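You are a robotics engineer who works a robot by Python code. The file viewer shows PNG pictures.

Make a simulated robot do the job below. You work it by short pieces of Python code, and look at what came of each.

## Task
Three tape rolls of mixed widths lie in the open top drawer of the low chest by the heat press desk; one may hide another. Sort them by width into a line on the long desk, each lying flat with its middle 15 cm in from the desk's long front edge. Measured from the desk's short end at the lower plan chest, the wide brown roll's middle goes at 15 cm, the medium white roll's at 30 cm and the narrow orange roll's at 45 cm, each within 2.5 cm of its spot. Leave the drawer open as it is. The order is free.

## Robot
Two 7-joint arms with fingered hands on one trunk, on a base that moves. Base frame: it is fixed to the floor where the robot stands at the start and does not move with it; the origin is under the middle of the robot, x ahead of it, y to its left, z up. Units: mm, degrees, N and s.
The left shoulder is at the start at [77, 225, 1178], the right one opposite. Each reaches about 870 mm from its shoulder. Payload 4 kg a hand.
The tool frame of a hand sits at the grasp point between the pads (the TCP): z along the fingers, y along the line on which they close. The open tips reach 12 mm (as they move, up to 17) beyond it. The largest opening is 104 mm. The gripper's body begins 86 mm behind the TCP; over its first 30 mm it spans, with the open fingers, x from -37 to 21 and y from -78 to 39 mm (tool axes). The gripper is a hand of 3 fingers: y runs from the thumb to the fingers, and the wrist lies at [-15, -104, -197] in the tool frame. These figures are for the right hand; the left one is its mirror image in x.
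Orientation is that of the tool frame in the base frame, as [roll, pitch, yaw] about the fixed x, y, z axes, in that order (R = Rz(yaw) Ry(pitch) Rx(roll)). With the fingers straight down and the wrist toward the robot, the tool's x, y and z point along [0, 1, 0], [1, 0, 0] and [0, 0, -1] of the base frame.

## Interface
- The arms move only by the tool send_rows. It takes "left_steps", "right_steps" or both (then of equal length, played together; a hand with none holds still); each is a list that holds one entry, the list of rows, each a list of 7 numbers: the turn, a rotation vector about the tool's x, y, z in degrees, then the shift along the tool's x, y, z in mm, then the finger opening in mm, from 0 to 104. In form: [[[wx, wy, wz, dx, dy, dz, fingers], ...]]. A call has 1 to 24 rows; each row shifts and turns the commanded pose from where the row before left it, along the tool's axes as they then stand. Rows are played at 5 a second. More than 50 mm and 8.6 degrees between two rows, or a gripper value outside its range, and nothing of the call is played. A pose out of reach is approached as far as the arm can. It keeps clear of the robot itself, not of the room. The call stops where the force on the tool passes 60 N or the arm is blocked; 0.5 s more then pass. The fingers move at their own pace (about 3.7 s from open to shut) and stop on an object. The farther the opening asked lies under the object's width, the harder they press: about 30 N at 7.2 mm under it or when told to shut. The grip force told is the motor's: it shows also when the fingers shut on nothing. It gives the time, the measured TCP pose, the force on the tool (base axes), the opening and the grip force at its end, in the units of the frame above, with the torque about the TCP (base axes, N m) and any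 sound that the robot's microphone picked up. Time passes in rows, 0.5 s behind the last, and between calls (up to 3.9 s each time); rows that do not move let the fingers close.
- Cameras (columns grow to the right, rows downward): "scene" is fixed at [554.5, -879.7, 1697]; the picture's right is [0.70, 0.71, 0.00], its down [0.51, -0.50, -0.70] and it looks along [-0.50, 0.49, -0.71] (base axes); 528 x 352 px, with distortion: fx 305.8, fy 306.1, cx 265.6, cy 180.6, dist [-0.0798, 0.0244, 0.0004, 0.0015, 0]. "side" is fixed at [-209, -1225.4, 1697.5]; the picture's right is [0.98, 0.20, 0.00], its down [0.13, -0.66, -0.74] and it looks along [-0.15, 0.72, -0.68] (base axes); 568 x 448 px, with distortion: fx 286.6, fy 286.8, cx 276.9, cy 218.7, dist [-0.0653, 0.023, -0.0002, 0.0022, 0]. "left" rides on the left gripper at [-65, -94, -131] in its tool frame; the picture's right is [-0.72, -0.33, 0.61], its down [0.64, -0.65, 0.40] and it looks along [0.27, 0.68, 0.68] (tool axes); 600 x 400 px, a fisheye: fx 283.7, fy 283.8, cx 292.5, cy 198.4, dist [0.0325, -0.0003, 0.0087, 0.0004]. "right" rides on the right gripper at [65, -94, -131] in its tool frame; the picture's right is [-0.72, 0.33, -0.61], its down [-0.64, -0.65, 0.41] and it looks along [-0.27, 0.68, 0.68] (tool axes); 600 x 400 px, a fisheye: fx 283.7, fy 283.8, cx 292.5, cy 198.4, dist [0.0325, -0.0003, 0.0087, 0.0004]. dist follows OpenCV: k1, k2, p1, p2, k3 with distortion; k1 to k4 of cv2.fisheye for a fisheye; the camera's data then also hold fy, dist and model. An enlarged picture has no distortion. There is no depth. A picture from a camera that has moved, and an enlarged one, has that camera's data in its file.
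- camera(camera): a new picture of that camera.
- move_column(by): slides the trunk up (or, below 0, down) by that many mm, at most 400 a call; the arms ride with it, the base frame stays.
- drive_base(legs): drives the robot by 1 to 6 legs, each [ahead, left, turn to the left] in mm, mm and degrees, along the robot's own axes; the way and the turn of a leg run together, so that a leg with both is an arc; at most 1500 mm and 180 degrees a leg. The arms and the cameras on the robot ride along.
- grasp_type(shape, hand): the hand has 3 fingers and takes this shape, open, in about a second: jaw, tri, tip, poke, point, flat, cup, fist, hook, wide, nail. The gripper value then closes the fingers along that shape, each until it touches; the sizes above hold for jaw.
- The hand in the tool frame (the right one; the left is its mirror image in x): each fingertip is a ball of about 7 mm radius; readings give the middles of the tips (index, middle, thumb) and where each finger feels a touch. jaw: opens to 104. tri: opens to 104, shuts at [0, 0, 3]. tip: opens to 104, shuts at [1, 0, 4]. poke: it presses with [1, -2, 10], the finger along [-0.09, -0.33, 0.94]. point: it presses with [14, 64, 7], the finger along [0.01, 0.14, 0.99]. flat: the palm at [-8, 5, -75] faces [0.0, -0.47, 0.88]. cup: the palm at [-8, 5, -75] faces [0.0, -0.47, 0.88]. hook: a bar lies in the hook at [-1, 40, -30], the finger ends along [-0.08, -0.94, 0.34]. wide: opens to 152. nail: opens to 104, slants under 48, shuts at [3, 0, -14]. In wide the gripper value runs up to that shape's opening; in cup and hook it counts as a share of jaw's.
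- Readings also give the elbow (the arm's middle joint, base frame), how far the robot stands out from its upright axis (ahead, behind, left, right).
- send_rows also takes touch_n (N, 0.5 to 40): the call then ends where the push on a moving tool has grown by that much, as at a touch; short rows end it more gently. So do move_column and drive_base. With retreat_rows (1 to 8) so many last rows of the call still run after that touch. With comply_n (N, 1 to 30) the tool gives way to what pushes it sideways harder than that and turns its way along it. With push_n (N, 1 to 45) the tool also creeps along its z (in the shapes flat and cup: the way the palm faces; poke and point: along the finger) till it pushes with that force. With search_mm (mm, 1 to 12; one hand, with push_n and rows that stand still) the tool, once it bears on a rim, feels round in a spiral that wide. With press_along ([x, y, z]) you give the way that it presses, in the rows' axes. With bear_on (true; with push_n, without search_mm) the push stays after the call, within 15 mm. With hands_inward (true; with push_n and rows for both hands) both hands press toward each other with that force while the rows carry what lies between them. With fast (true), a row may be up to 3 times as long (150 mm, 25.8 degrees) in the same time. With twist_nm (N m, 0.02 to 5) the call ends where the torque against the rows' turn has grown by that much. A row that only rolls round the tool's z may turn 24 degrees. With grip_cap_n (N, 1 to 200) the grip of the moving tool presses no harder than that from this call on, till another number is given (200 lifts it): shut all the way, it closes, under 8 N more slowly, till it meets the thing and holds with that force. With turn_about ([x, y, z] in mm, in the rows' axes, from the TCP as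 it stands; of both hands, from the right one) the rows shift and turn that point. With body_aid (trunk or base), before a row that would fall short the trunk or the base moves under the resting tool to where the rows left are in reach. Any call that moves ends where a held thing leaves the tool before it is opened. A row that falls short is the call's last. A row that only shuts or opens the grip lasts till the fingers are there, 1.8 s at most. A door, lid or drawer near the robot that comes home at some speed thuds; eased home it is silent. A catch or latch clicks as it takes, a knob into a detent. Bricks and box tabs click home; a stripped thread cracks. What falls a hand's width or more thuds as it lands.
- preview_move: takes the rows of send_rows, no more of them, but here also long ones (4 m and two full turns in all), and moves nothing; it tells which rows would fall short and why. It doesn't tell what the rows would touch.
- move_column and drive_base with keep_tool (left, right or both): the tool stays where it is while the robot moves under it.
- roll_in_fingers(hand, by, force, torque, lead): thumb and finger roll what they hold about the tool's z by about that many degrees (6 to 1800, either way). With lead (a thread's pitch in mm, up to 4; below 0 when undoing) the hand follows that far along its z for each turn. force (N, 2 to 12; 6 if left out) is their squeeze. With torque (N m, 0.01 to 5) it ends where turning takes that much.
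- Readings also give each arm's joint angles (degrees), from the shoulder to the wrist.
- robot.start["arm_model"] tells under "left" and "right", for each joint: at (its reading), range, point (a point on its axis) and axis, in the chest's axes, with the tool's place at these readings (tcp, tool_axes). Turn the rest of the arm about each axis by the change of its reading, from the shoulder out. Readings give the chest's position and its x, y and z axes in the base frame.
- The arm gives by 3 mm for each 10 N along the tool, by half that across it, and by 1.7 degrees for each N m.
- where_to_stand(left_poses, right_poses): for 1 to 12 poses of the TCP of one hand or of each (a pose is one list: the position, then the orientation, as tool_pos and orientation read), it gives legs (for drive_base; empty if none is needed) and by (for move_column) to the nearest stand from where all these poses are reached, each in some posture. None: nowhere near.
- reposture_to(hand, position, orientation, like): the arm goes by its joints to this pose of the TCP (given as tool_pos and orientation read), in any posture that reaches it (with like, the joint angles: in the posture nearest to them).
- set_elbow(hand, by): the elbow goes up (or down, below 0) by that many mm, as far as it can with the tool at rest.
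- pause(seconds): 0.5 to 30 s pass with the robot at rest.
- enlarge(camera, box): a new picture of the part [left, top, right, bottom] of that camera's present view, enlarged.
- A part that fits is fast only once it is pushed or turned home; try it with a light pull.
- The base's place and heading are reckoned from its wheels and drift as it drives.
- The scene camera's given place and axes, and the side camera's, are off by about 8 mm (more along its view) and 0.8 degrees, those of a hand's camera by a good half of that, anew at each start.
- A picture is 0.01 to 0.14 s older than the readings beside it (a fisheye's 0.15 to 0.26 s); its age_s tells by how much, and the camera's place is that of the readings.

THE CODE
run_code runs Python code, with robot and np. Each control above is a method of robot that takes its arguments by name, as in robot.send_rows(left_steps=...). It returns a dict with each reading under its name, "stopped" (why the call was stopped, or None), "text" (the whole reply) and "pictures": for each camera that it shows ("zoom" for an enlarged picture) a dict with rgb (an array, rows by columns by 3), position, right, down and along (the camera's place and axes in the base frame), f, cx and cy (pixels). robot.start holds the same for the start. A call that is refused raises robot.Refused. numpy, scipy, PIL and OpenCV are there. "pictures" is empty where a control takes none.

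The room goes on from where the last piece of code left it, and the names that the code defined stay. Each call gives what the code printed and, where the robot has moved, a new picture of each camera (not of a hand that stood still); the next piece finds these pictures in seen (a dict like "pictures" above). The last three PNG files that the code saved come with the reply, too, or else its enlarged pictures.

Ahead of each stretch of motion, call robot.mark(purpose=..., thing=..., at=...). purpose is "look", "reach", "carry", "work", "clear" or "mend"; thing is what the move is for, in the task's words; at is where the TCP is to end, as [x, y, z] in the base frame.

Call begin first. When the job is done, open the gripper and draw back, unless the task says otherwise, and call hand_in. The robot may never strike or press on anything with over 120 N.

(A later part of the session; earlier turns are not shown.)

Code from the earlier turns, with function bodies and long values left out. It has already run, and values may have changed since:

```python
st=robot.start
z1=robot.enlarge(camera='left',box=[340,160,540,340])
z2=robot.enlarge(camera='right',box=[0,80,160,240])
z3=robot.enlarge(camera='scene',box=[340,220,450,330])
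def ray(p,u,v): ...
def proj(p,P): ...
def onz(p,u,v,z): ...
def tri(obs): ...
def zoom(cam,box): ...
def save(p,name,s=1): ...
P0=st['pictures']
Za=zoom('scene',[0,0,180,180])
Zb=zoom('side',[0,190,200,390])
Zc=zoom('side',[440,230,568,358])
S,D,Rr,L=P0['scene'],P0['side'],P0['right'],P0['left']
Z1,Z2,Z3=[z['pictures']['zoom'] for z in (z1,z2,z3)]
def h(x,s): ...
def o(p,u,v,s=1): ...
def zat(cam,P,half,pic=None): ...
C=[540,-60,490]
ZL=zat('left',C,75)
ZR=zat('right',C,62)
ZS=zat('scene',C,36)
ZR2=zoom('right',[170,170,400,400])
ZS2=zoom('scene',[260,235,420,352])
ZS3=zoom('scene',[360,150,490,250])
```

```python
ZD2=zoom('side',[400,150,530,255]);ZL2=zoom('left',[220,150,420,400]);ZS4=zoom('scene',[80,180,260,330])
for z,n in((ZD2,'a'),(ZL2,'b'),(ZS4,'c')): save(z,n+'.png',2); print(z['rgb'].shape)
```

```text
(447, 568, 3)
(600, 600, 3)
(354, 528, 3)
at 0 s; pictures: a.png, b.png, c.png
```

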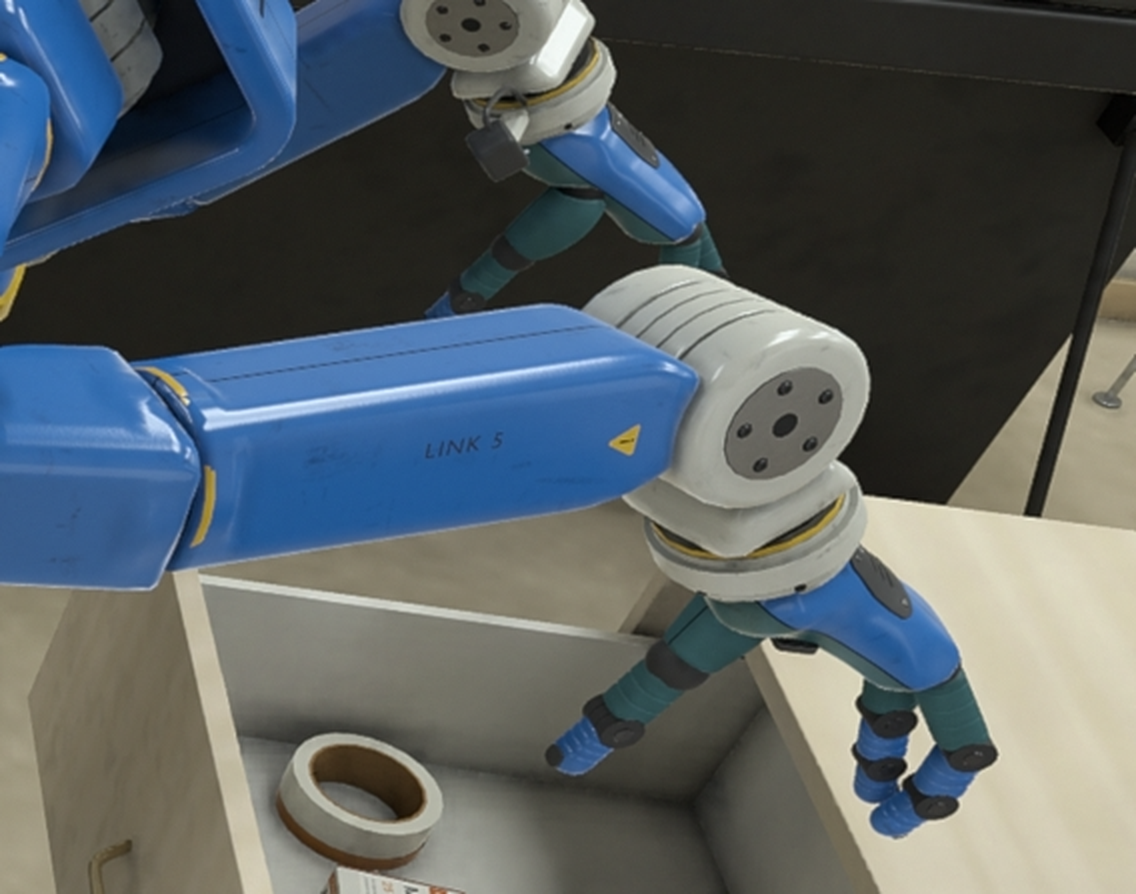

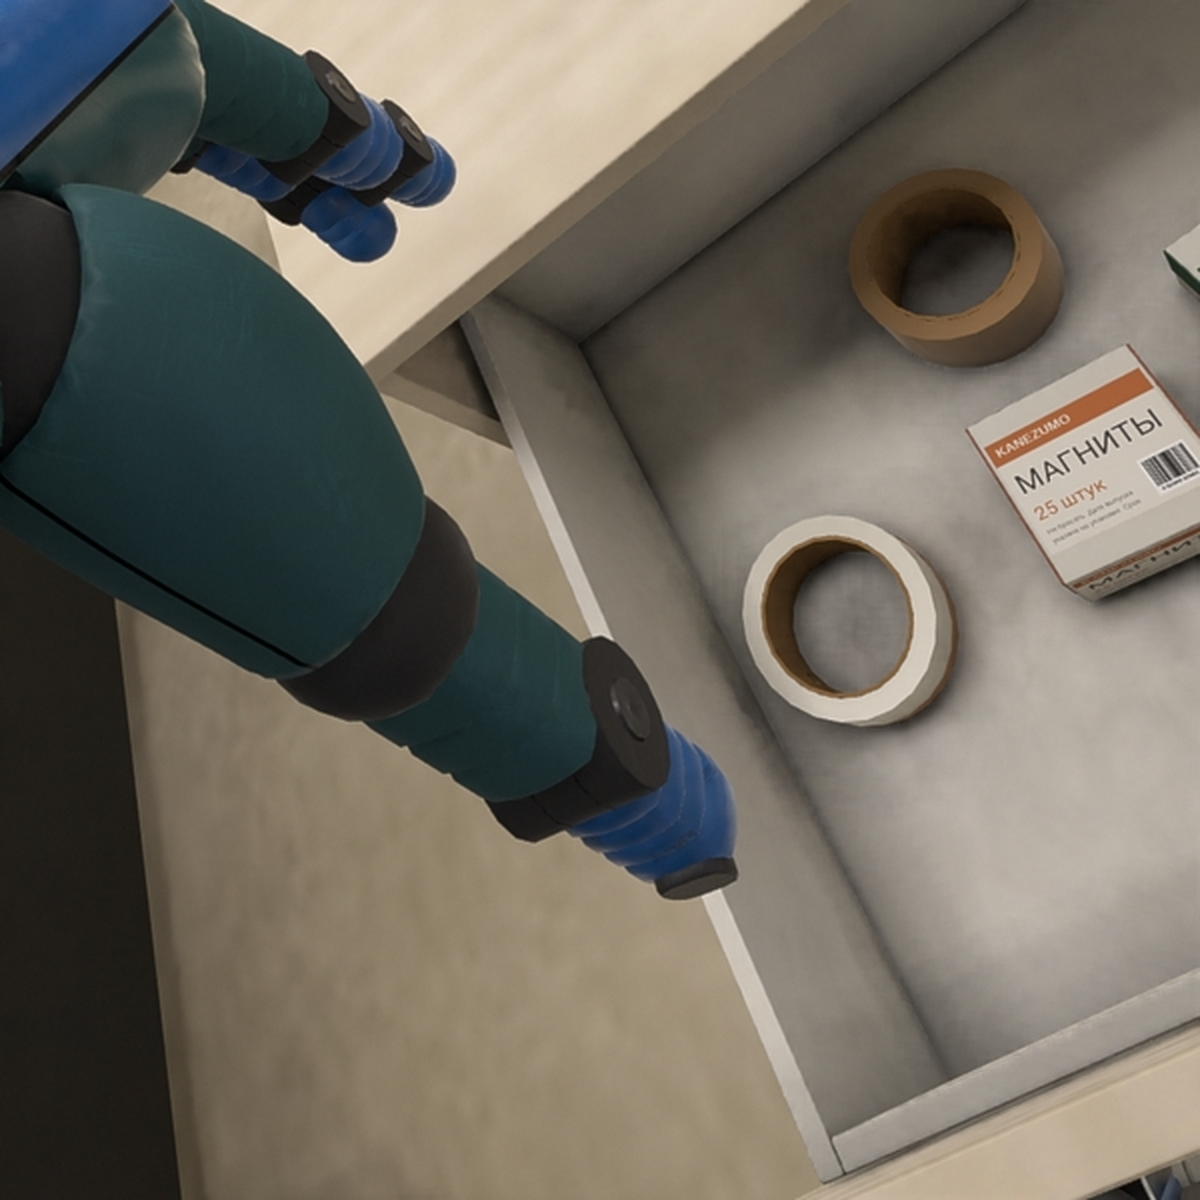

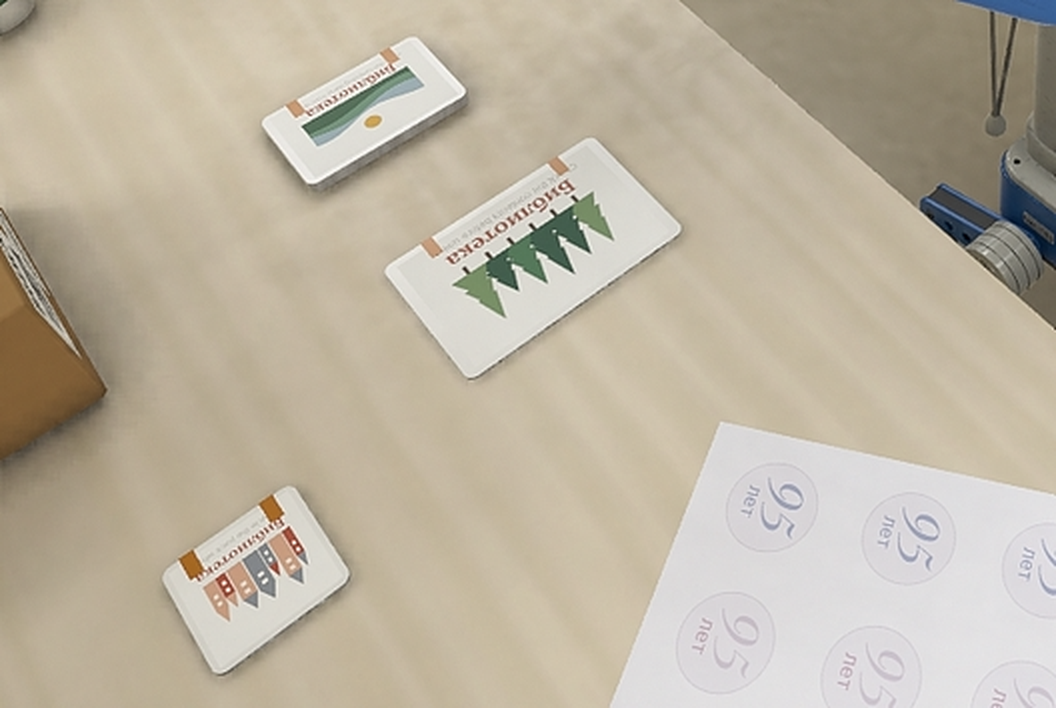

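```python
ZD3=zoom('side',[220,270,440,440]);ZL3=zoom('left',[450,0,600,150])
for z,n in((ZD3,'a'),(ZL3,'b')): save(z,n+'.png',2); print(z['rgb'].shape)
save(L,'c.png',2.5)
```

```text
(447, 568, 3)
(600, 600, 3)
at 0 s; pictures: a.png, b.png, c.png
```

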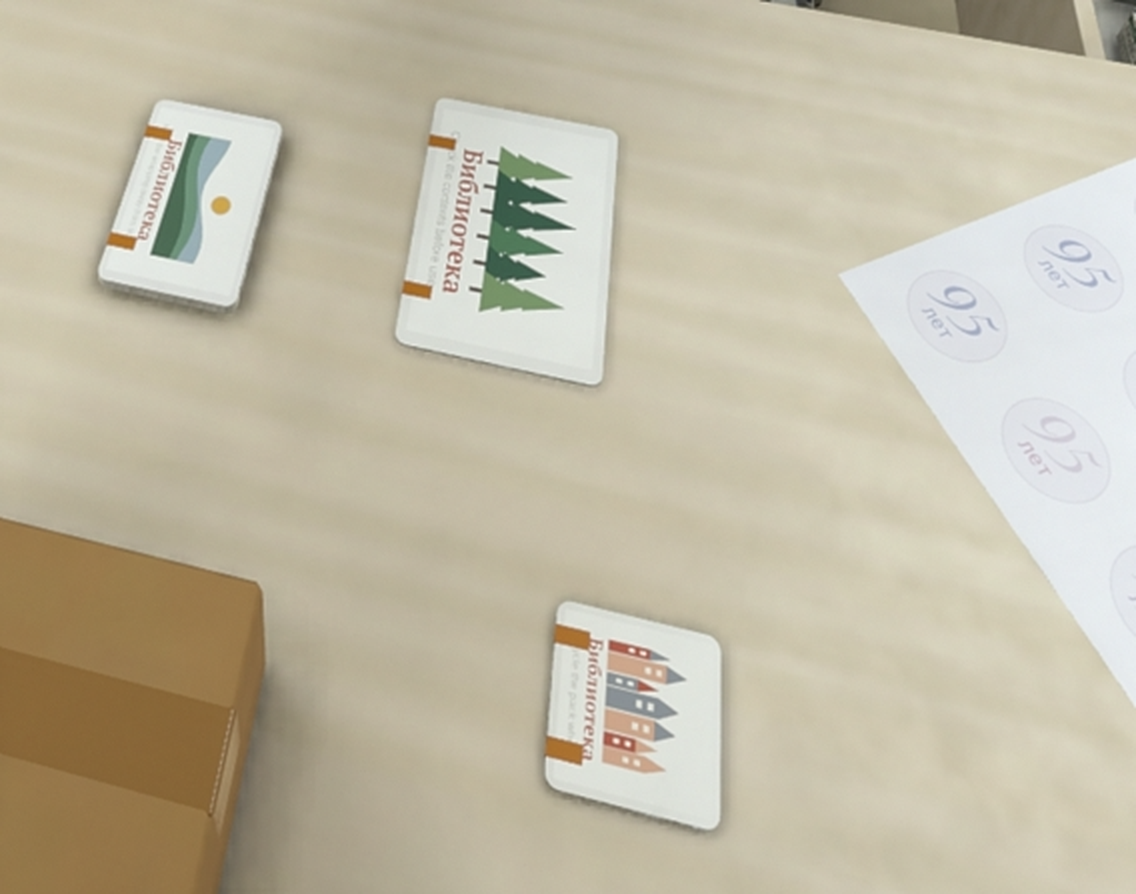

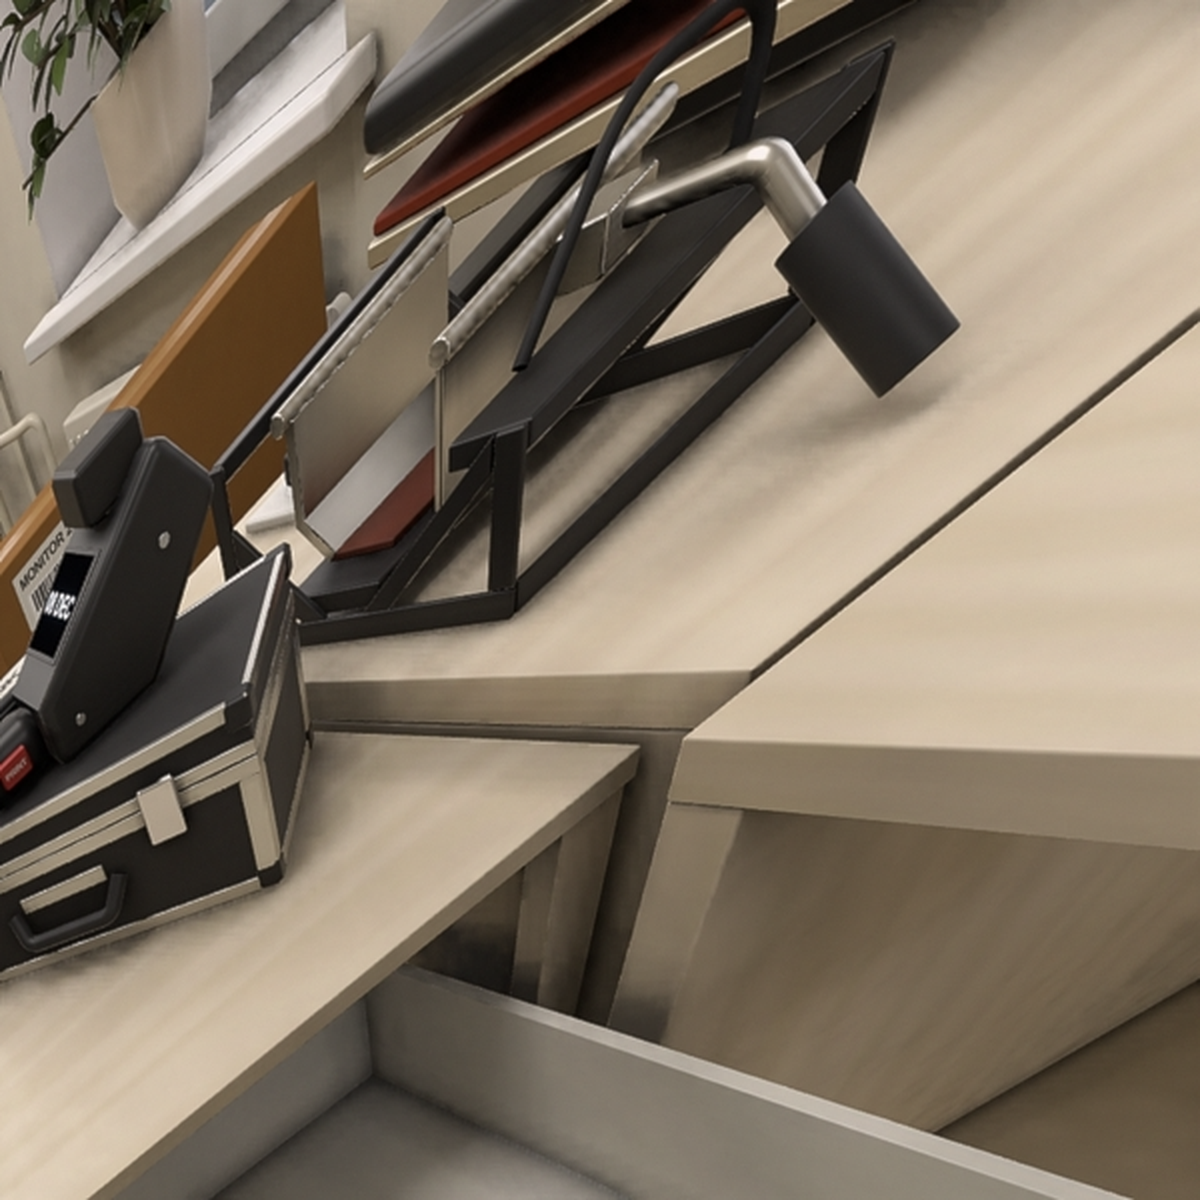

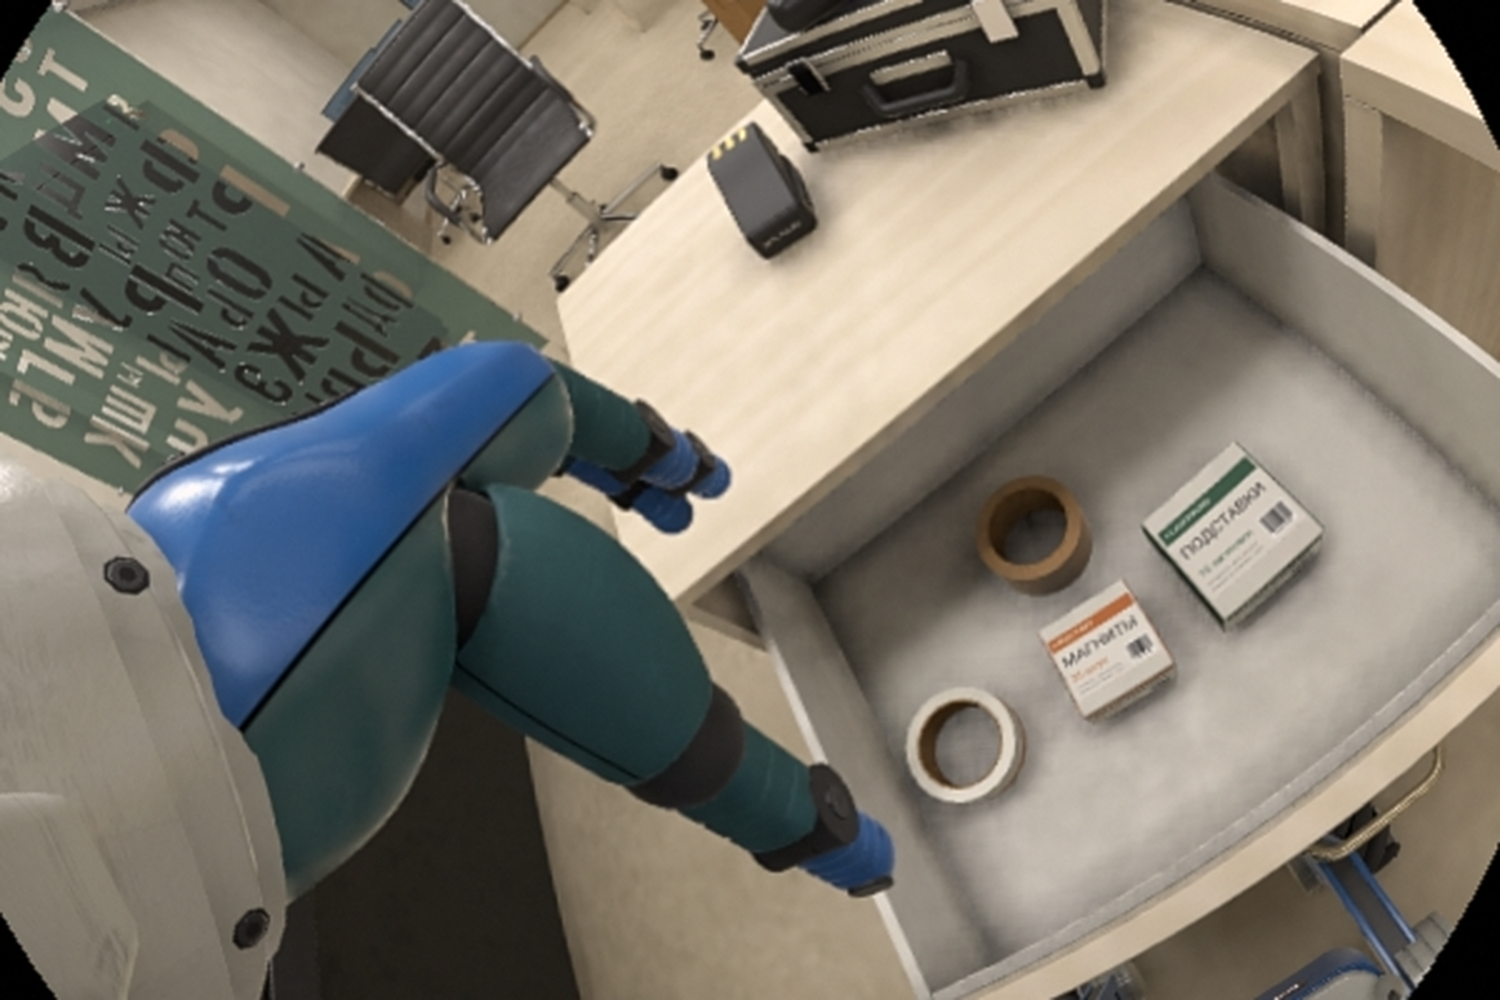

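```python
from scipy.spatial.transform import Rotation as Rot
from scipy.optimize import least_squares
for p in (S,Za,Z3,ZS,ZS2,ZS3,ZS4): p['cam']='scene'
for p in (D,Zb,Zc,ZD2,ZD3): p['cam']='side'
for p in (L,Z1,ZL,ZL2,ZL3): p['cam']='left'
for p in (Rr,Z2,ZR,ZR2): p['cam']='right'
CAMS=['scene','side','left','right']
ERR={c:np.zeros(6) for c in CAMS}
def cor(p,e=None):
    e=ERR[p['cam']] if e is None else e
    A=np.stack([p['right'],p['down'],p['along']],1)
    B=A@Rot.from_rotvec(np.radians(e[:3])).as_matrix()
    q=dict(p);q['position']=p['position']+A@e[3:];q['right'],q['down'],q['along']=B.T
    return q
def o2(p,u,v): return o(p,u,v,2)
OBS={
'M1':[o2(ZL,402,494),o2(ZR,734,592),o2(ZS,552,293),o2(Zc,283,172)],
'M2':[o2(ZL,637,370),o2(ZR,905,740),o2(ZS,446,399),o2(Zc,298,249)],
'M3':[o2(ZL,812,598),o2(ZR,690,840),o2(ZS,301,268),o2(Zc,188,228)],
'M4':[o2(ZL,541,718),o2(ZR,490,676),o2(ZS,405,168),o2(Zc,181,153)],
'G1':[o2(ZL,688,236),o2(ZR,1051,773),o2(ZS,454,513),o2(Zc,352,301)],
'G2':[o2(ZL,1002,18),o2(ZS,328,695)],
'G4':[o2(ZL,972,489),o2(ZR,824,930),o2(ZS,242,351),o2(Zc,205,280)],
'G3':[o2(ZR,1074,1096),o2(ZS,110,517)],
'A':[o2(Za,475,407),o2(Zb,557,147)],
'B':[o2(ZS2,752,604),o2(Zc,728,441),o2(ZR2,490,105),o2(ZL3,684,738)],
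'pap1':[o2(ZS2,477,377),o2(Zc,415,396),o2(ZR2,281,450)],
'pap2':[o2(ZS4,722,422),o2(ZD3,839,274)],
'c1':[o2(ZS2,174,408),o2(Zc,274,563),o2(ZR2,441,1040)],
'c2':[o2(ZS2,138.5,591),o2(Zc,420,725),o2(ZR2,699,962)],
'zay':[o2(Za,178,572),o2(Zb,323,540)],
'sun':[o2(ZS4,373,121.5),o2(ZD3,221,205)],
'tree':[o2(ZS4,504,318),o2(ZD3,565,307)],
'house':[o2(ZS4,229,622),o2(ZD3,667,770)],
'hp':[o2(ZS2,722,669),o2(Zc,767,498),o2(ZR2,558,151),o2(ZL3,750,671)],
'flBL':[o2(ZR,832,213),o2(ZL2,580,344),o2(ZD2,694,803)],
'flBR':[o2(ZL3,374,1074),o2(ZR2,330,108)],
'rimFL':[o2(ZS3,251,435),o2(ZL2,832,1139)],
'chR':[o2(ZL3,640,746),o2(ZR2,542,121)],
'white':[o2(ZL,216,766),o2(ZR,355,453),o2(ZS,585,110),o2(ZD2,368,783)],
'brown':[o2(ZL,367,238),o2(ZR,1017,574),o2(Zc,414,232)],
}
def Rm(rpy): return Rot.from_euler('xyz',rpy,degrees=True).as_matrix()
def tipsw(r,hand): return np.array(r[hand+'_tool_pos'])+np.array(r[hand+'_fingertips'])@Rm(r[hand+'_orientation']).T
tl,tr=tipsw(st,'left'),tipsw(st,'right')
for n,p,t in (('ZL2',ZL2,tl),('ZR2',ZR2,tr),('ZD2',ZD2,tr),('ZS3',ZS3,tl),('ZS2',ZS2,tr)):
    print(n,((proj(p,t)+.5)*2-.5).round(0).tolist())
PL={'desk':['A','B','pap1','pap2','c1','c2','zay'],'mag':['M1','M2','M3','M4'],'gr':['G1','G2','G3','G4'],'fl':['flBL','flBR']}
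def BA(OBS,PL,fixed=[]):
    names=list(OBS);X0=np.array([tri(OBS[n])[0] for n in names])
    def res(x):
        E={c:x[6*i:6*i+6] for i,c in enumerate(CAMS)};X=dict(zip(names,x[24:].reshape(-1,3)));r=[]
        for c in CAMS:
            s=1 if c in('scene','side') else .55
            r+=list(E[c][:3]/(.5*s))+list(E[c][3:]/(np.array([4.5,4.5,8])*s))
        cache={}
        def rr(p,u,v,P,sig):
            if id(p) not in cache: cache[id(p)]=cor(p,E[p['cam']])
            oo,d=ray(cache[id(p)],u,v);w=P-oo;w/=np.linalg.norm(w)
            return list((w-d)/sig)
        for n in names:
            for p,u,v in OBS[n]: r+=rr(p,u,v,X[n],.001)
        for (p,u,v),P,sig in fixed: r+=rr(p,u,v,np.array(P,float),sig)
        for k,l in PL.items():
            zs=np.array([X[n][2] for n in l]);r+=list((zs-zs.mean())/.5)
        return np.array(r)
    s=least_squares(res,np.r_[np.zeros(24),X0.ravel()],loss='soft_l1')
    for i,c in enumerate(CAMS): ERR[c]=s.x[6*i:6*i+6];print(c,ERR[c].round(2))
    X=dict(zip(names,s.x[24:].reshape(-1,3)))
    for n in names: print(n,X[n].round(1),tri([(cor(p),u,v) for p,u,v in OBS[n]])[1])
    return X
X=BA(OBS,PL)
for n,p,t in (('ZL2',ZL2,tl),('ZR2',ZR2,tr),('ZD2',ZD2,tr),('ZS3',ZS3,tl),('ZS2',ZS2,tr)):
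    print(n,((proj(cor(p),t)+.5)*2-.5).round(0).tolist())
```

```text
ZL2 [[404.0, 163.0], [338.0, 221.0], [648.0, 809.0]]
ZR2 [[694.0, 87.0], [768.0, 151.0], [433.0, 790.0]]
ZD2 [[898.0, 777.0], [918.0, 812.0], [595.0, 748.0]]
ZS3 [[595.0, 389.0], [612.0, 369.0], [374.0, 254.0]]
ZS2 [[606.0, 140.0], [584.0, 168.0], [390.0, -6.0]]
scene [-0.51  0.34  0.53  1.15 -3.96 -8.5 ]
side [ 0.08  0.16 -0.01  3.04 -0.28 -2.19]
left [-0.01 -0.04 -0.37 -0.55 -0.37 -4.43]
right [-0.33 -0.25  0.25 -1.66  2.01 13.22]
M1 [555.1 -48.  507.6] [0.7, 0.4, 1.3, 2.0]
M2 [ 545.9 -127.8  507.7] [0.4, 0.4, 0.1, 0.8]
M3 [ 468.  -118.5  507.4] [0.6, 1.2, 1.9, 1.6]
M4 [477.8 -38.9 507.5] [0.3, 0.5, 0.7, 0.7]
G1 [ 573.2 -168.2  503.7] [0.5, 0.4, 0.8, 1.3]
G2 [ 572.9 -273.8  503.8] [0.0, 0.0]
G4 [ 470.1 -168.8  503.7] [0.7, 0.5, 0.7, 0.5]
G3 [ 468.8 -272.8  503.7] [0.3, 0.3]
A [-1237.8  -406.    748.7] [0.1, 0.1]
B [ 597.7 -447.   748.6] [0.2, 0.1, 0.2, 0.2]
pap1 [ 432.6 -450.6  748.9] [0.4, 0.6, 0.8]
pap2 [  75.5 -669.3  748.7] [0.1, 0.1]
c1 [ 323.2 -579.4  748.7] [0.5, 0.4, 0.8]
c2 [ 373.8 -659.8  748.7] [0.2, 0.3, 0.1]
zay [-1121.1  -875.7   748.7] [0.2, 0.2]
sun [-362.  -710.6  761.2] [0.1, 0.1]
tree [-113.1 -735.6  755. ] [0.4, 0.4]
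house [ -42.4 -990.6  754.8] [0.3, 0.3]
hp [ 603.6 -482.4  747.4] [1.2, 0.5, 0.6, 0.4]
flBL [767.3 121.  457.8] [1.1, 0.5, 0.6]
flBR [ 756.  -418.5  457.7] [0.3, 0.3]
rimFL [350.4 130.6 594.4] [0.0, 0.0]
chR [ 637.  -477.5  717.9] [0.0, 0.0]
white [520.7  57.4 494.5] [0.9, 0.8, 0.7, 1.2]
brown [634.9 -94.5 512.3] [0.9, 0.6, 0.7]
ZL2 [[409.0, 165.0], [343.0, 222.0], [644.0, 794.0]]
ZR2 [[713.0, 65.0], [790.0, 133.0], [435.0, 835.0]]
ZD2 [[875.0, 781.0], [895.0, 815.0], [574.0, 751.0]]
ZS3 [[567.0, 366.0], [584.0, 346.0], [350.0, 234.0]]
ZS2 [[590.0, 122.0], [568.0, 150.0], [376.0, -20.0]]
at 0 s; pictures: none, as the robot has not moved
```

```python
FIX=[(o2(ZL2,426,175),tl[0],.006),(o2(ZL2,364,228),tl[1],.006),(o2(ZL2,675,805),tl[2],.015),
(o2(ZR2,706,74),tr[0],.006),(o2(ZR2,779,136),tr[1],.006),(o2(ZR2,430,820),tr[2],.015),
(o2(ZD2,874,785),tr[0],.002),(o2(ZD2,890,818),tr[1],.002),(o2(ZD2,572,755),tr[2],.002),
(o2(ZS3,562,370),tl[0],.002),(o2(ZS3,343,238),tl[2],.002),(o2(ZS2,570,152),tr[1],.002)]
X=BA(OBS,PL,FIX)
def pz(p,u,v,z,s=2): return onz(cor(p),h(u,s),h(v,s),z)
def fitc(obs,c0,r0):
    def res(x):
        r=[]
        for p,pts in obs:
            for u,v in pts: r.append(np.linalg.norm(pz(p,u,v,x[2])[:2]-x[:2])-x[3])
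        return r
    s=least_squares(res,list(c0)+[r0]);return s.x.round(1),np.abs(s.fun).max().round(1)
print('white outer',fitc([(ZL,[(78,760),(197,618),(358,775),(232,918),(108,673),(305,655),(315,882),(120,868)]),(ZR,[(131,420),(300,341),(557,470),(400,562),(168,495),(480,378)]),(ZS,[(555,21),(691,130),(610,199),(478,90)])],X['white'],50))
print('white inner',fitc([(ZL,[(111,760),(205,653),(321,775),(228,877)]),(ZR,[(191,435),(300,368),(510,470),(390,533)]),(ZS,[(562,43),(665,130),(610,177),(505,95)])],X['white'],38))
print('brown outer',fitc([(ZL,[(232,250),(385,116),(512,225),(355,363),(275,160),(470,145),(470,318),(260,325)]),(ZR,[(879,560),(1000,491),(1147,595),(1040,669)]),(ZS,[(563,460),(650,384),(600,555)])],X['brown'],50))
print('brown inner',fitc([(ZL,[(260,250),(385,143),(471,225),(355,331)]),(ZR,[(916,565),(1010,510),(1116,590),(1035,645)]),(ZS,[(594,465),(650,411),(640,550)])],X['brown'],38))
zf=X['flBL'][2]
print('chest top edge',[pz(p,u,v,X['chR'][2]).round(0) for p,u,v in [(ZS3,821,571),(ZS,614,706),(ZS,1054,54),(ZL2,366,368),(ZL2,805,0),(ZR,825,0),(ZR,1198,308)]])
print('rim',[pz(p,u,v,X['rimFL'][2]).round(0) for p,u,v in [(ZS3,680,706),(ZL2,520,430),(ZR,0,52),(ZL2,1198,968)]])
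print('front panel',tri([o2(cor(ZS3),305,304),o2(cor(ZS3),305,304),o2(cor(ZD2),195,560)]))
for z in (650,670,690,700):
    print(z,[pz(p,u,v,z,s).round(0).tolist() for p,u,v,s in [(ZS3,305,304,2),(ZS3,284,291,2),(ZD2,266,890,2),(ZD2,241,890,2),(Rr,370,826,2.5),(Rr,357,846,2.5)]])
```

```text
scene [ -0.45   0.49   0.56  -1.08  -5.23 -11.08]
side [ 0.19  0.24  0.06  1.6  -1.07 -3.34]
left [ 0.01 -0.06 -0.21 -3.71 -1.65 -6.33]
right [-0.31 -0.23  0.38 -0.43  1.11 10.7 ]
M1 [556.4 -46.2 509.4] [0.7, 0.3, 1.4, 1.9]
M2 [ 546.9 -126.3  509.4] [0.4, 0.4, 0.2, 0.8]
M3 [ 468.9 -116.8  509.2] [0.6, 1.2, 1.9, 1.5]
M4 [478.9 -36.9 509.3] [0.3, 0.4, 0.7, 0.7]
G1 [ 574.2 -166.8  505.5] [0.5, 0.4, 0.9, 1.2]
G2 [ 573.6 -272.7  505.5] [0.0, 0.0]
G4 [ 470.8 -167.2  505.4] [0.7, 0.6, 0.7, 0.4]
G3 [ 469.3 -271.6  505.5] [0.3, 0.3]
A [-1239.5  -401.9   750.7] [0.1, 0.1]
B [ 598.1 -446.8  750.6] [0.2, 0.3, 0.2, 0.2]
pap1 [ 432.6 -450.1  750.9] [0.3, 0.6, 0.7]
pap2 [  74.8 -668.4  750.7] [0.1, 0.1]
c1 [ 322.6 -578.9  750.7] [0.6, 0.5, 1.0]
c2 [ 373.2 -659.5  750.7] [0.2, 0.2, 0.2]
zay [-1122.6  -872.6   750.8] [0.3, 0.3]
sun [-362.8 -709.   763.5] [0.1, 0.1]
tree [-113.9 -734.5  757.2] [0.4, 0.4]
house [ -43.7 -989.8  756.7] [0.3, 0.3]
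hp [ 604.  -482.2  749.5] [1.2, 0.3, 0.6, 0.5]
flBL [769.7 123.2 459.6] [1.0, 0.6, 0.4]
flBR [ 756.8 -417.9  459.4] [0.5, 0.5]
rimFL [351.3 133.7 595.8] [0.0, 0.0]
chR [ 637.4 -477.4  720. ] [0.0, 0.0]
white [522.1  59.8 496.1] [0.9, 0.9, 0.7, 1.3]
brown [636.2 -93.  514.2] [0.8, 0.6, 0.6]
white outer (array([523.1,  59.7, 497.7,  48.3]), np.float64(2.2))
white inner (array([523.2,  59.6, 497.3,  36.1]), np.float64(0.6))
brown outer (array([639.6, -92.9, 507.9,  48.4]), np.float64(2.8))
brown inner (array([639.9, -92.4, 509.5,  36.4]), np.float64(1.1))
chest top edge [array([653., 158., 720.]), array([ 640., -317.,  720.]), array([650.,  38., 720.]), array([651., 131., 720.]), array([ 648., -115.,  720.]), array([640.,  -8., 720.]), array([ 644., -139.,  720.])]
rim [array([640., 127., 596.]), array([656., 130., 596.]), array([522., 132., 596.]), array([349.,  -4., 596.])]
front panel (array([351.1, 123.9, 695.8]), [28.7, 28.7, 57.4])
650 [[331.0, 212.0, 650.0], [315.0, 213.0, 650.0], [353.0, -205.0, 650.0], [339.0, -208.0, 650.0], [331.0, -436.0, 650.0], [316.0, -436.0, 650.0]]
670 [[336.0, 191.0, 670.0], [320.0, 192.0, 670.0], [342.0, -225.0, 670.0], [328.0, -228.0, 670.0], [329.0, -433.0, 670.0], [315.0, -433.0, 670.0]]
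690 [[340.0, 170.0, 690.0], [325.0, 171.0, 690.0], [332.0, -244.0, 690.0], [318.0, -247.0, 690.0], [327.0, -431.0, 690.0], [313.0, -430.0, 690.0]]
700 [[342.0, 160.0, 700.0], [327.0, 161.0, 700.0], [326.0, -254.0, 700.0], [313.0, -257.0, 700.0], [326.0, -429.0, 700.0], [313.0, -429.0, 700.0]]
at 0 s; pictures: none, as the robot has not moved
```

```python
for z in (0,50):
    print('printer',[pz(D,u,v,z,2.5).round(0).tolist() for u,v in [(225,482),(675,550),(692,520),(785,535)]],[pz(S,u,v,z,2.5).round(0).tolist() for u,v in [(410,207),(870,452),(1045,535)]])
print('panel',pz(D,790,288,1100,2.5),pz(D,790,288,1000,2.5), 'paper',tri([o(cor(D),531,266,2.5),o(cor(S),626,70,2.5)]))
print('wheel',pz(Rr,135,770,50,2.5),pz(Rr,160,750,50,2.5),pz(Rr,110,817,50,2.5))
# hand shape
def totool(r,hand,P): return ((np.array(P)-r[hand+'_tool_pos'])@Rm(r[hand+'_orientation'])).round(0)
for n,ob in dict(ip=[o2(cor(ZR2),560,745),o2(cor(ZD2),612,722)],mcp=[o2(cor(ZR2),810,580),o2(cor(ZD2),677,663)]).items():
    P,e=tri(ob);print(n,totool(st,'right',P),e)
for n,ob in dict(pip=[o2(cor(ZL2),338,88),o2(cor(ZS3),558,311)],dip=[o2(cor(ZL2),408,130),o2(cor(ZS3),557,351)],ip=[o2(cor(ZL2),630,705),o2(cor(ZS3),360,229)]).items():
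    P,e=tri(ob);print(n,totool(st,'left',P),e)
def Rdown(yaw,pitch=0,roll=0):
    return Rot.from_euler('z',yaw,degrees=True).as_matrix()@Rot.from_euler('xy',[roll,pitch],degrees=True).as_matrix()@np.array([[0,1,0],[1,0,0],[0,0,-1.]])
def row(p0,R0,p1,R1,g):
    return list(np.degrees(Rot.from_matrix(R0.T@R1).as_rotvec()))+list(R0.T@(np.array(p1,float)-p0))+[g]
def pose(r,hand): return np.array(r[hand+'_tool_pos'],float),Rm(r[hand+'_orientation'])
p,R=pose(st,'right')
pv=robot.preview_move(right_steps=[[row(p,R,[523,60,800],Rdown(15),104),[0,0,0,0,0,310,104]]])
print(pv)
print(robot.where_to_stand(right_poses=[[523,60,488,180,0,105]])['text'])
print(robot.where_to_stand(right_poses=[[640,-93,488,180,0,90]],left_poses=[[523,60,470,180,0,90]])['text'])
```

```text
printer [[-2499.0, 620.0, 0.0], [-627.0, 582.0, 0.0], [-600.0, 755.0, 0.0], [-256.0, 738.0, 0.0]] [[-2542.0, 591.0, 0.0], [-142.0, 742.0, 0.0], [406.0, 818.0, 0.0]]
printer [[-2432.0, 566.0, 50.0], [-614.0, 529.0, 50.0], [-589.0, 696.0, 50.0], [-254.0, 681.0, 50.0]] [[-2451.0, 548.0, 50.0], [-122.0, 694.0, 50.0], [411.0, 769.0, 50.0]]
panel [-292.38341361  254.97113215 1100.        ] [-306.58618689  501.70669913 1000.        ] paper (array([-1001. ,   555.4,   982. ]), [2.9, 2.9])
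wheel [ 260.0167775  -217.95420425   50.        ] [ 302.420885   -228.85216429   50.        ] [ 190.1915476  -227.23862907   50.        ]
ip [  1. -53. -18.] [0.1, 0.1]
mcp [  4. -42. -51.] [0.1, 0.1]
pip [-16.  44. -36.] [0.1, 0.1]
dip [-14.  53. -12.] [0.2, 0.2]
ip [ -8. -53. -15.] [0.2, 0.2]
{'stopped': None, 'text': 'right hand would fall short: row 1, 2 (row 1: the arm would meet the other arm; short by 121.0 mm and 4.0 degrees; the last pose is in reach with the trunk moved by -100.0 mm; with body_aid the robot looks for a place from which the rows are in reach)\nright fingertips at the last pose, as now bent (base frame): [[578.0, 82.0, 489.0], [584.0, 66.0, 488.0], [467.0, 46.0, 489.0]]', 'right hand would fall short': 'row 1, 2 (row 1: the arm would meet the other arm; short by 121.0 mm and 4.0 degrees; the last pose is in reach with the trunk moved by -100.0 mm; with body_aid the robot looks for a place from which the rows are in reach)', 'right fingertips at the last pose, as now bent (base frame)': [[578.0, 82.0, 489.0], [584.0, 66.0, 488.0], [467.0, 46.0, 489.0]], 'pictures': {}}
legs: [[0.0, 75.0, 0.0]]
by: -200.0
legs: []
by: -400.0
at 0 s; pictures: scene, side
```

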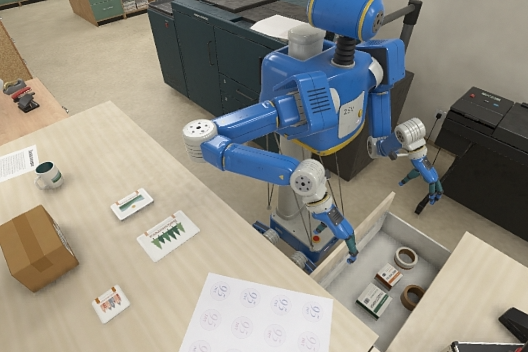

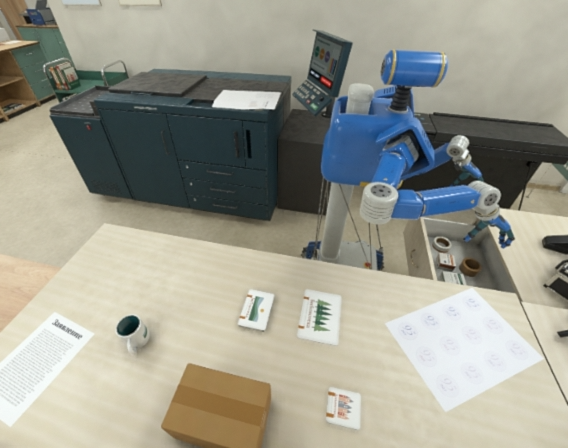

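```python
ZS5=zoom('scene',[140,0,440,150]);ZD5=zoom('side',[140,20,400,240]);ZD6=zoom('side',[290,170,400,280])
ZS5['cam']='scene';ZD5['cam']='side';ZD6['cam']='side'
for z,n in((ZS5,'a'),(ZD5,'b'),(ZD6,'c')): save(z,n+'.png',2)
```

```text
at 0 s; pictures: a.png, b.png, c.png
```

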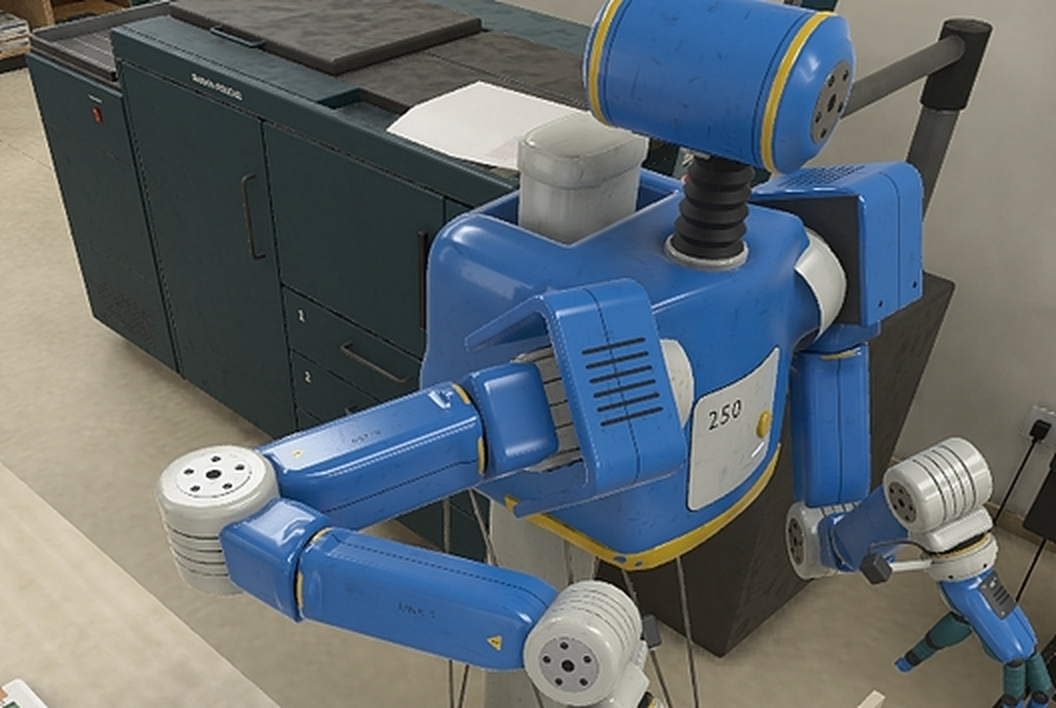

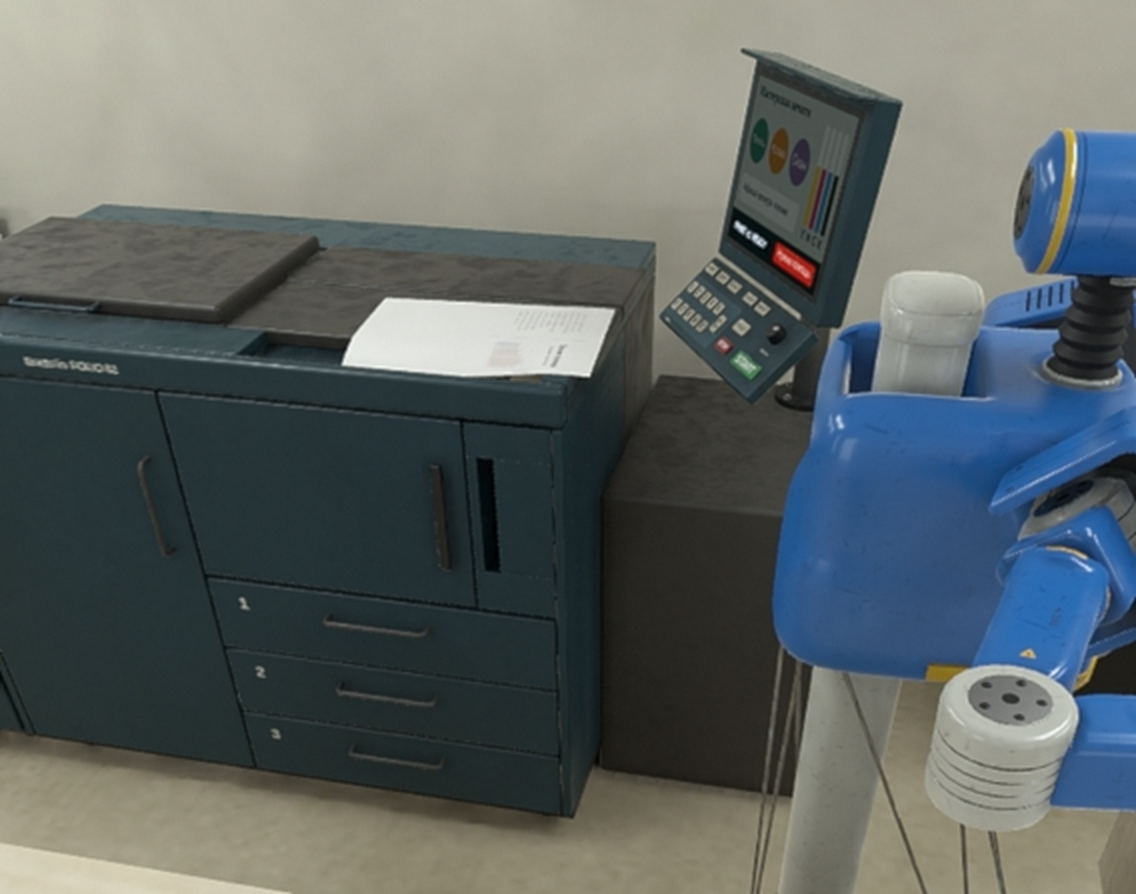

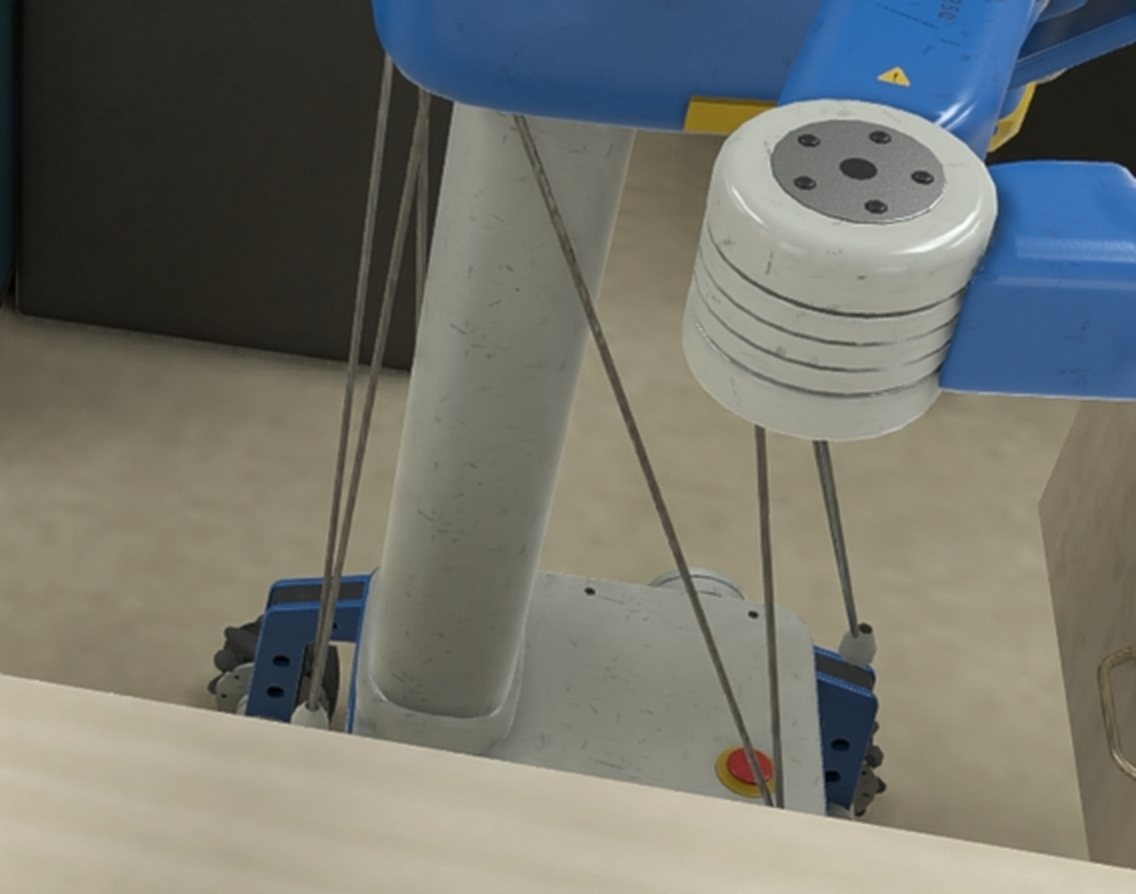

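```python
def T2(*a): return tri([o2(cor(p),u,v) for p,u,v in a])
print('handle',T2((ZS5,243,180),(ZD5,140,464)),T2((ZS5,404,381),(ZD5,424,635)),'paper',T2((ZS5,388,130),(ZD5,342,365)),'one',T2((ZS5,301,316),(ZD5,244,603)),'panel',T2((ZS5,694,178),(ZD5,812,288)))
print('wheels',pz(ZD6,210,680,60),pz(ZD6,884,790,60))
AM=st['arm_model']
def fk(hand,q,full=False):
    m=AM[hand];R=np.eye(3);t=np.zeros(3);pts=[];axs=[]
    for i in range(7):
        a=np.array(m['axis'][i]);a/=np.linalg.norm(a);p=np.array(m['point'][i])
        pts.append(R@p+t);axs.append(R@a)
        Ri=Rot.from_rotvec(a*np.radians(q[i]-m['at'][i])).as_matrix()
        t=t+R@(p-Ri@p);R=R@Ri
    P=R@np.array(m['tcp'])+t;RR=R@np.array(m['tool_axes']).T
    return (P,RR,np.array(pts),np.array(axs)) if full else (P,RR)
def Rz(a): return Rot.from_euler('z',a,degrees=True).as_matrix()
def ik(hand,P,R,q0,base=(0,0,0),cz=1175.8,it=60):
    Rb=Rz(base[2]);c=np.array([base[0],base[1],cz])+Rb@np.array([1,-2,0])
    Pc=Rb.T@(np.array(P,float)-c);Rc=Rb.T@R
    q=np.array(q0,float);rg=np.array(AM[hand]['range'])
    for k in range(it):
        p,r,pts,axs=fk(hand,q,True)
        e=np.r_[(Pc-p)/300,Rot.from_matrix(Rc@r.T).as_rotvec()]
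        if np.linalg.norm(e)<1e-3: break
        J=np.r_[np.cross(axs,p-pts).T/300,axs.T]
        for _ in range(3):
            dq=J.T@np.linalg.solve(J@J.T+1e-3*np.eye(6),e)
            bad=((q<=rg[:,0])&(dq<0))|((q>=rg[:,1])&(dq>0))
            if not bad.any(): break
            J[:,bad]=0
        dq*=min(1,.2/(np.abs(dq).max()+1e-9))
        q=np.clip(q+np.degrees(dq),rg[:,0],rg[:,1])
    return q,np.linalg.norm(e)*300,pts@Rb.T+c
def sim(hand,q,way,base=(0,0,0),n=8):
    # way: list of (P,R,cz)
    for a,b in zip(way[:-1],way[1:]):
        for s in np.linspace(0,1,n+1)[1:]:
            P=np.array(a[0])*(1-s)+np.array(b[0])*s;R=a[1]@Rot.from_rotvec(Rot.from_matrix(a[1].T@b[1]).as_rotvec()*s).as_matrix()
            q,e,pts=ik(hand,P,R,q,base,a[2]*(1-s)+b[2]*s)
        seg=np.linspace(pts[3],pts[5],40)
        cl=np.min(np.hypot(np.maximum(np.abs(seg[:,0]-333)-9,0),np.maximum(seg[:,2]-696,0)))
        print(hand,np.round(b[0]),'cz',b[2],'q',q.round(0),'err',round(e),'elb',pts[3].round(0),'wr',pts[5].round(0),'panel',round(cl))
    return q
ql,qr=st['left_joint angles'],st['right_joint angles']
pl,Rl=pose(st,'left');pr,Rr_=pose(st,'right')
for cz in (1120,1080,1040,1000):
  for yaw in (-10,10):
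    sim('left',ql,[(pl,Rl,1176),([523,60,488],Rdown(yaw),cz)],n=15)
for cz in (1080,1040,1000):
  for yaw in (10,25):
    sim('right',qr,[(pr,Rr_,1176),([523,60,488],Rdown(yaw),cz)],n=15)
for cz in (1040,1000):
    sim('right',qr,[(pr,Rr_,1176),([640,-93,488],Rdown(0),cz)],n=15)
```

```text
handle (array([-1370. ,   460.3,   810.7]), [2.6, 2.6]) (array([-877.3,  460.2,  520.2]), [0.7, 0.7]) paper (array([-1002.5,   556.1,   978. ]), [1.9, 1.9]) one (array([-1250.2,   487.2,   524.9]), [1.7, 1.7]) panel (array([-230. ,  419.4, 1164.1]), [28.9, 28.9])
wheels [-300.41690918  192.03778572   60.        ] [306.42491915 182.49799658  60.        ]
left [523  60 488] cz 1120 q [ 14.   8. -36.  64.  -7. -39.  37.] err 0 elb [173. 247. 816.] wr [423.  93. 685.] panel 28
left [523  60 488] cz 1120 q [ 13.   2. -34.  62. -24. -48.  61.] err 0 elb [170. 216. 814.] wr [418.  57. 685.] panel 25
left [523  60 488] cz 1080 q [ 12.  10. -35.  75.  -5. -46.  33.] err 0 elb [162. 259. 774.] wr [423.  93. 685.] panel 16
left [523  60 488] cz 1080 q [ 11.   4. -33.  73. -21. -55.  56.] err 0 elb [158. 226. 771.] wr [418.  57. 685.] panel 14
left [523  60 488] cz 1040 q [ 10.  11. -33.  84.  -3. -54.  31.] err 0 elb [156. 266. 733.] wr [423.  93. 685.] panel 4
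left [523  60 488] cz 1040 q [ 10.   5. -33.  82. -19. -62.  52.] err 0 elb [152. 232. 729.] wr [418.  57. 685.] panel 2
left [523  60 488] cz 1000 q [ 10.  11. -32.  92.  -2. -60.  28.] err 0 elb [154. 268. 693.] wr [423.  93. 685.] panel 0
left [523  60 488] cz 1000 q [ 10.   5. -32.  90. -18. -69.  49.] err 0 elb [150. 235. 689.] wr [418.  57. 685.] panel 0
right [523  60 488] cz 1080 q [-66. 147.  38. 134.   9. -29. 129.] err 390 elb [ 261. -423. 1228.] wr [ 360. -242.  982.] panel 287
right [523  60 488] cz 1080 q [-66. 147.  38. 136.   3. -28. 121.] err 383 elb [ 260. -424. 1227.] wr [ 359. -249.  977.] panel 281
right [523  60 488] cz 1040 q [-66. 147.  41. 134.  12. -30. 127.] err 359 elb [ 261. -423. 1189.] wr [ 363. -234.  950.] panel 254
right [523  60 488] cz 1040 q [-66. 147.  40. 136.   7. -29. 119.] err 353 elb [ 261. -423. 1188.] wr [ 361. -241.  944.] panel 248
right [523  60 488] cz 1000 q [-66. 147.  43. 134.  16. -31. 125.] err 330 elb [ 261. -422. 1150.] wr [ 366. -225.  918.] panel 223
right [523  60 488] cz 1000 q [-66. 147.  43. 135.  11. -29. 116.] err 323 elb [ 261. -422. 1149.] wr [ 367. -233.  912.] panel 218
right [640 -93 488] cz 1040 q [-66. 147.  36. 124.  16. -30. 128.] err 325 elb [ 260. -425. 1187.] wr [ 411. -294.  935.] panel 249
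right [640 -93 488] cz 1000 q [-66. 147.  38. 123.  20. -31. 125.] err 295 elb [ 260. -424. 1147.] wr [ 417. -286.  903.] panel 220
at 0 s; pictures: none, as the robot has not moved
```

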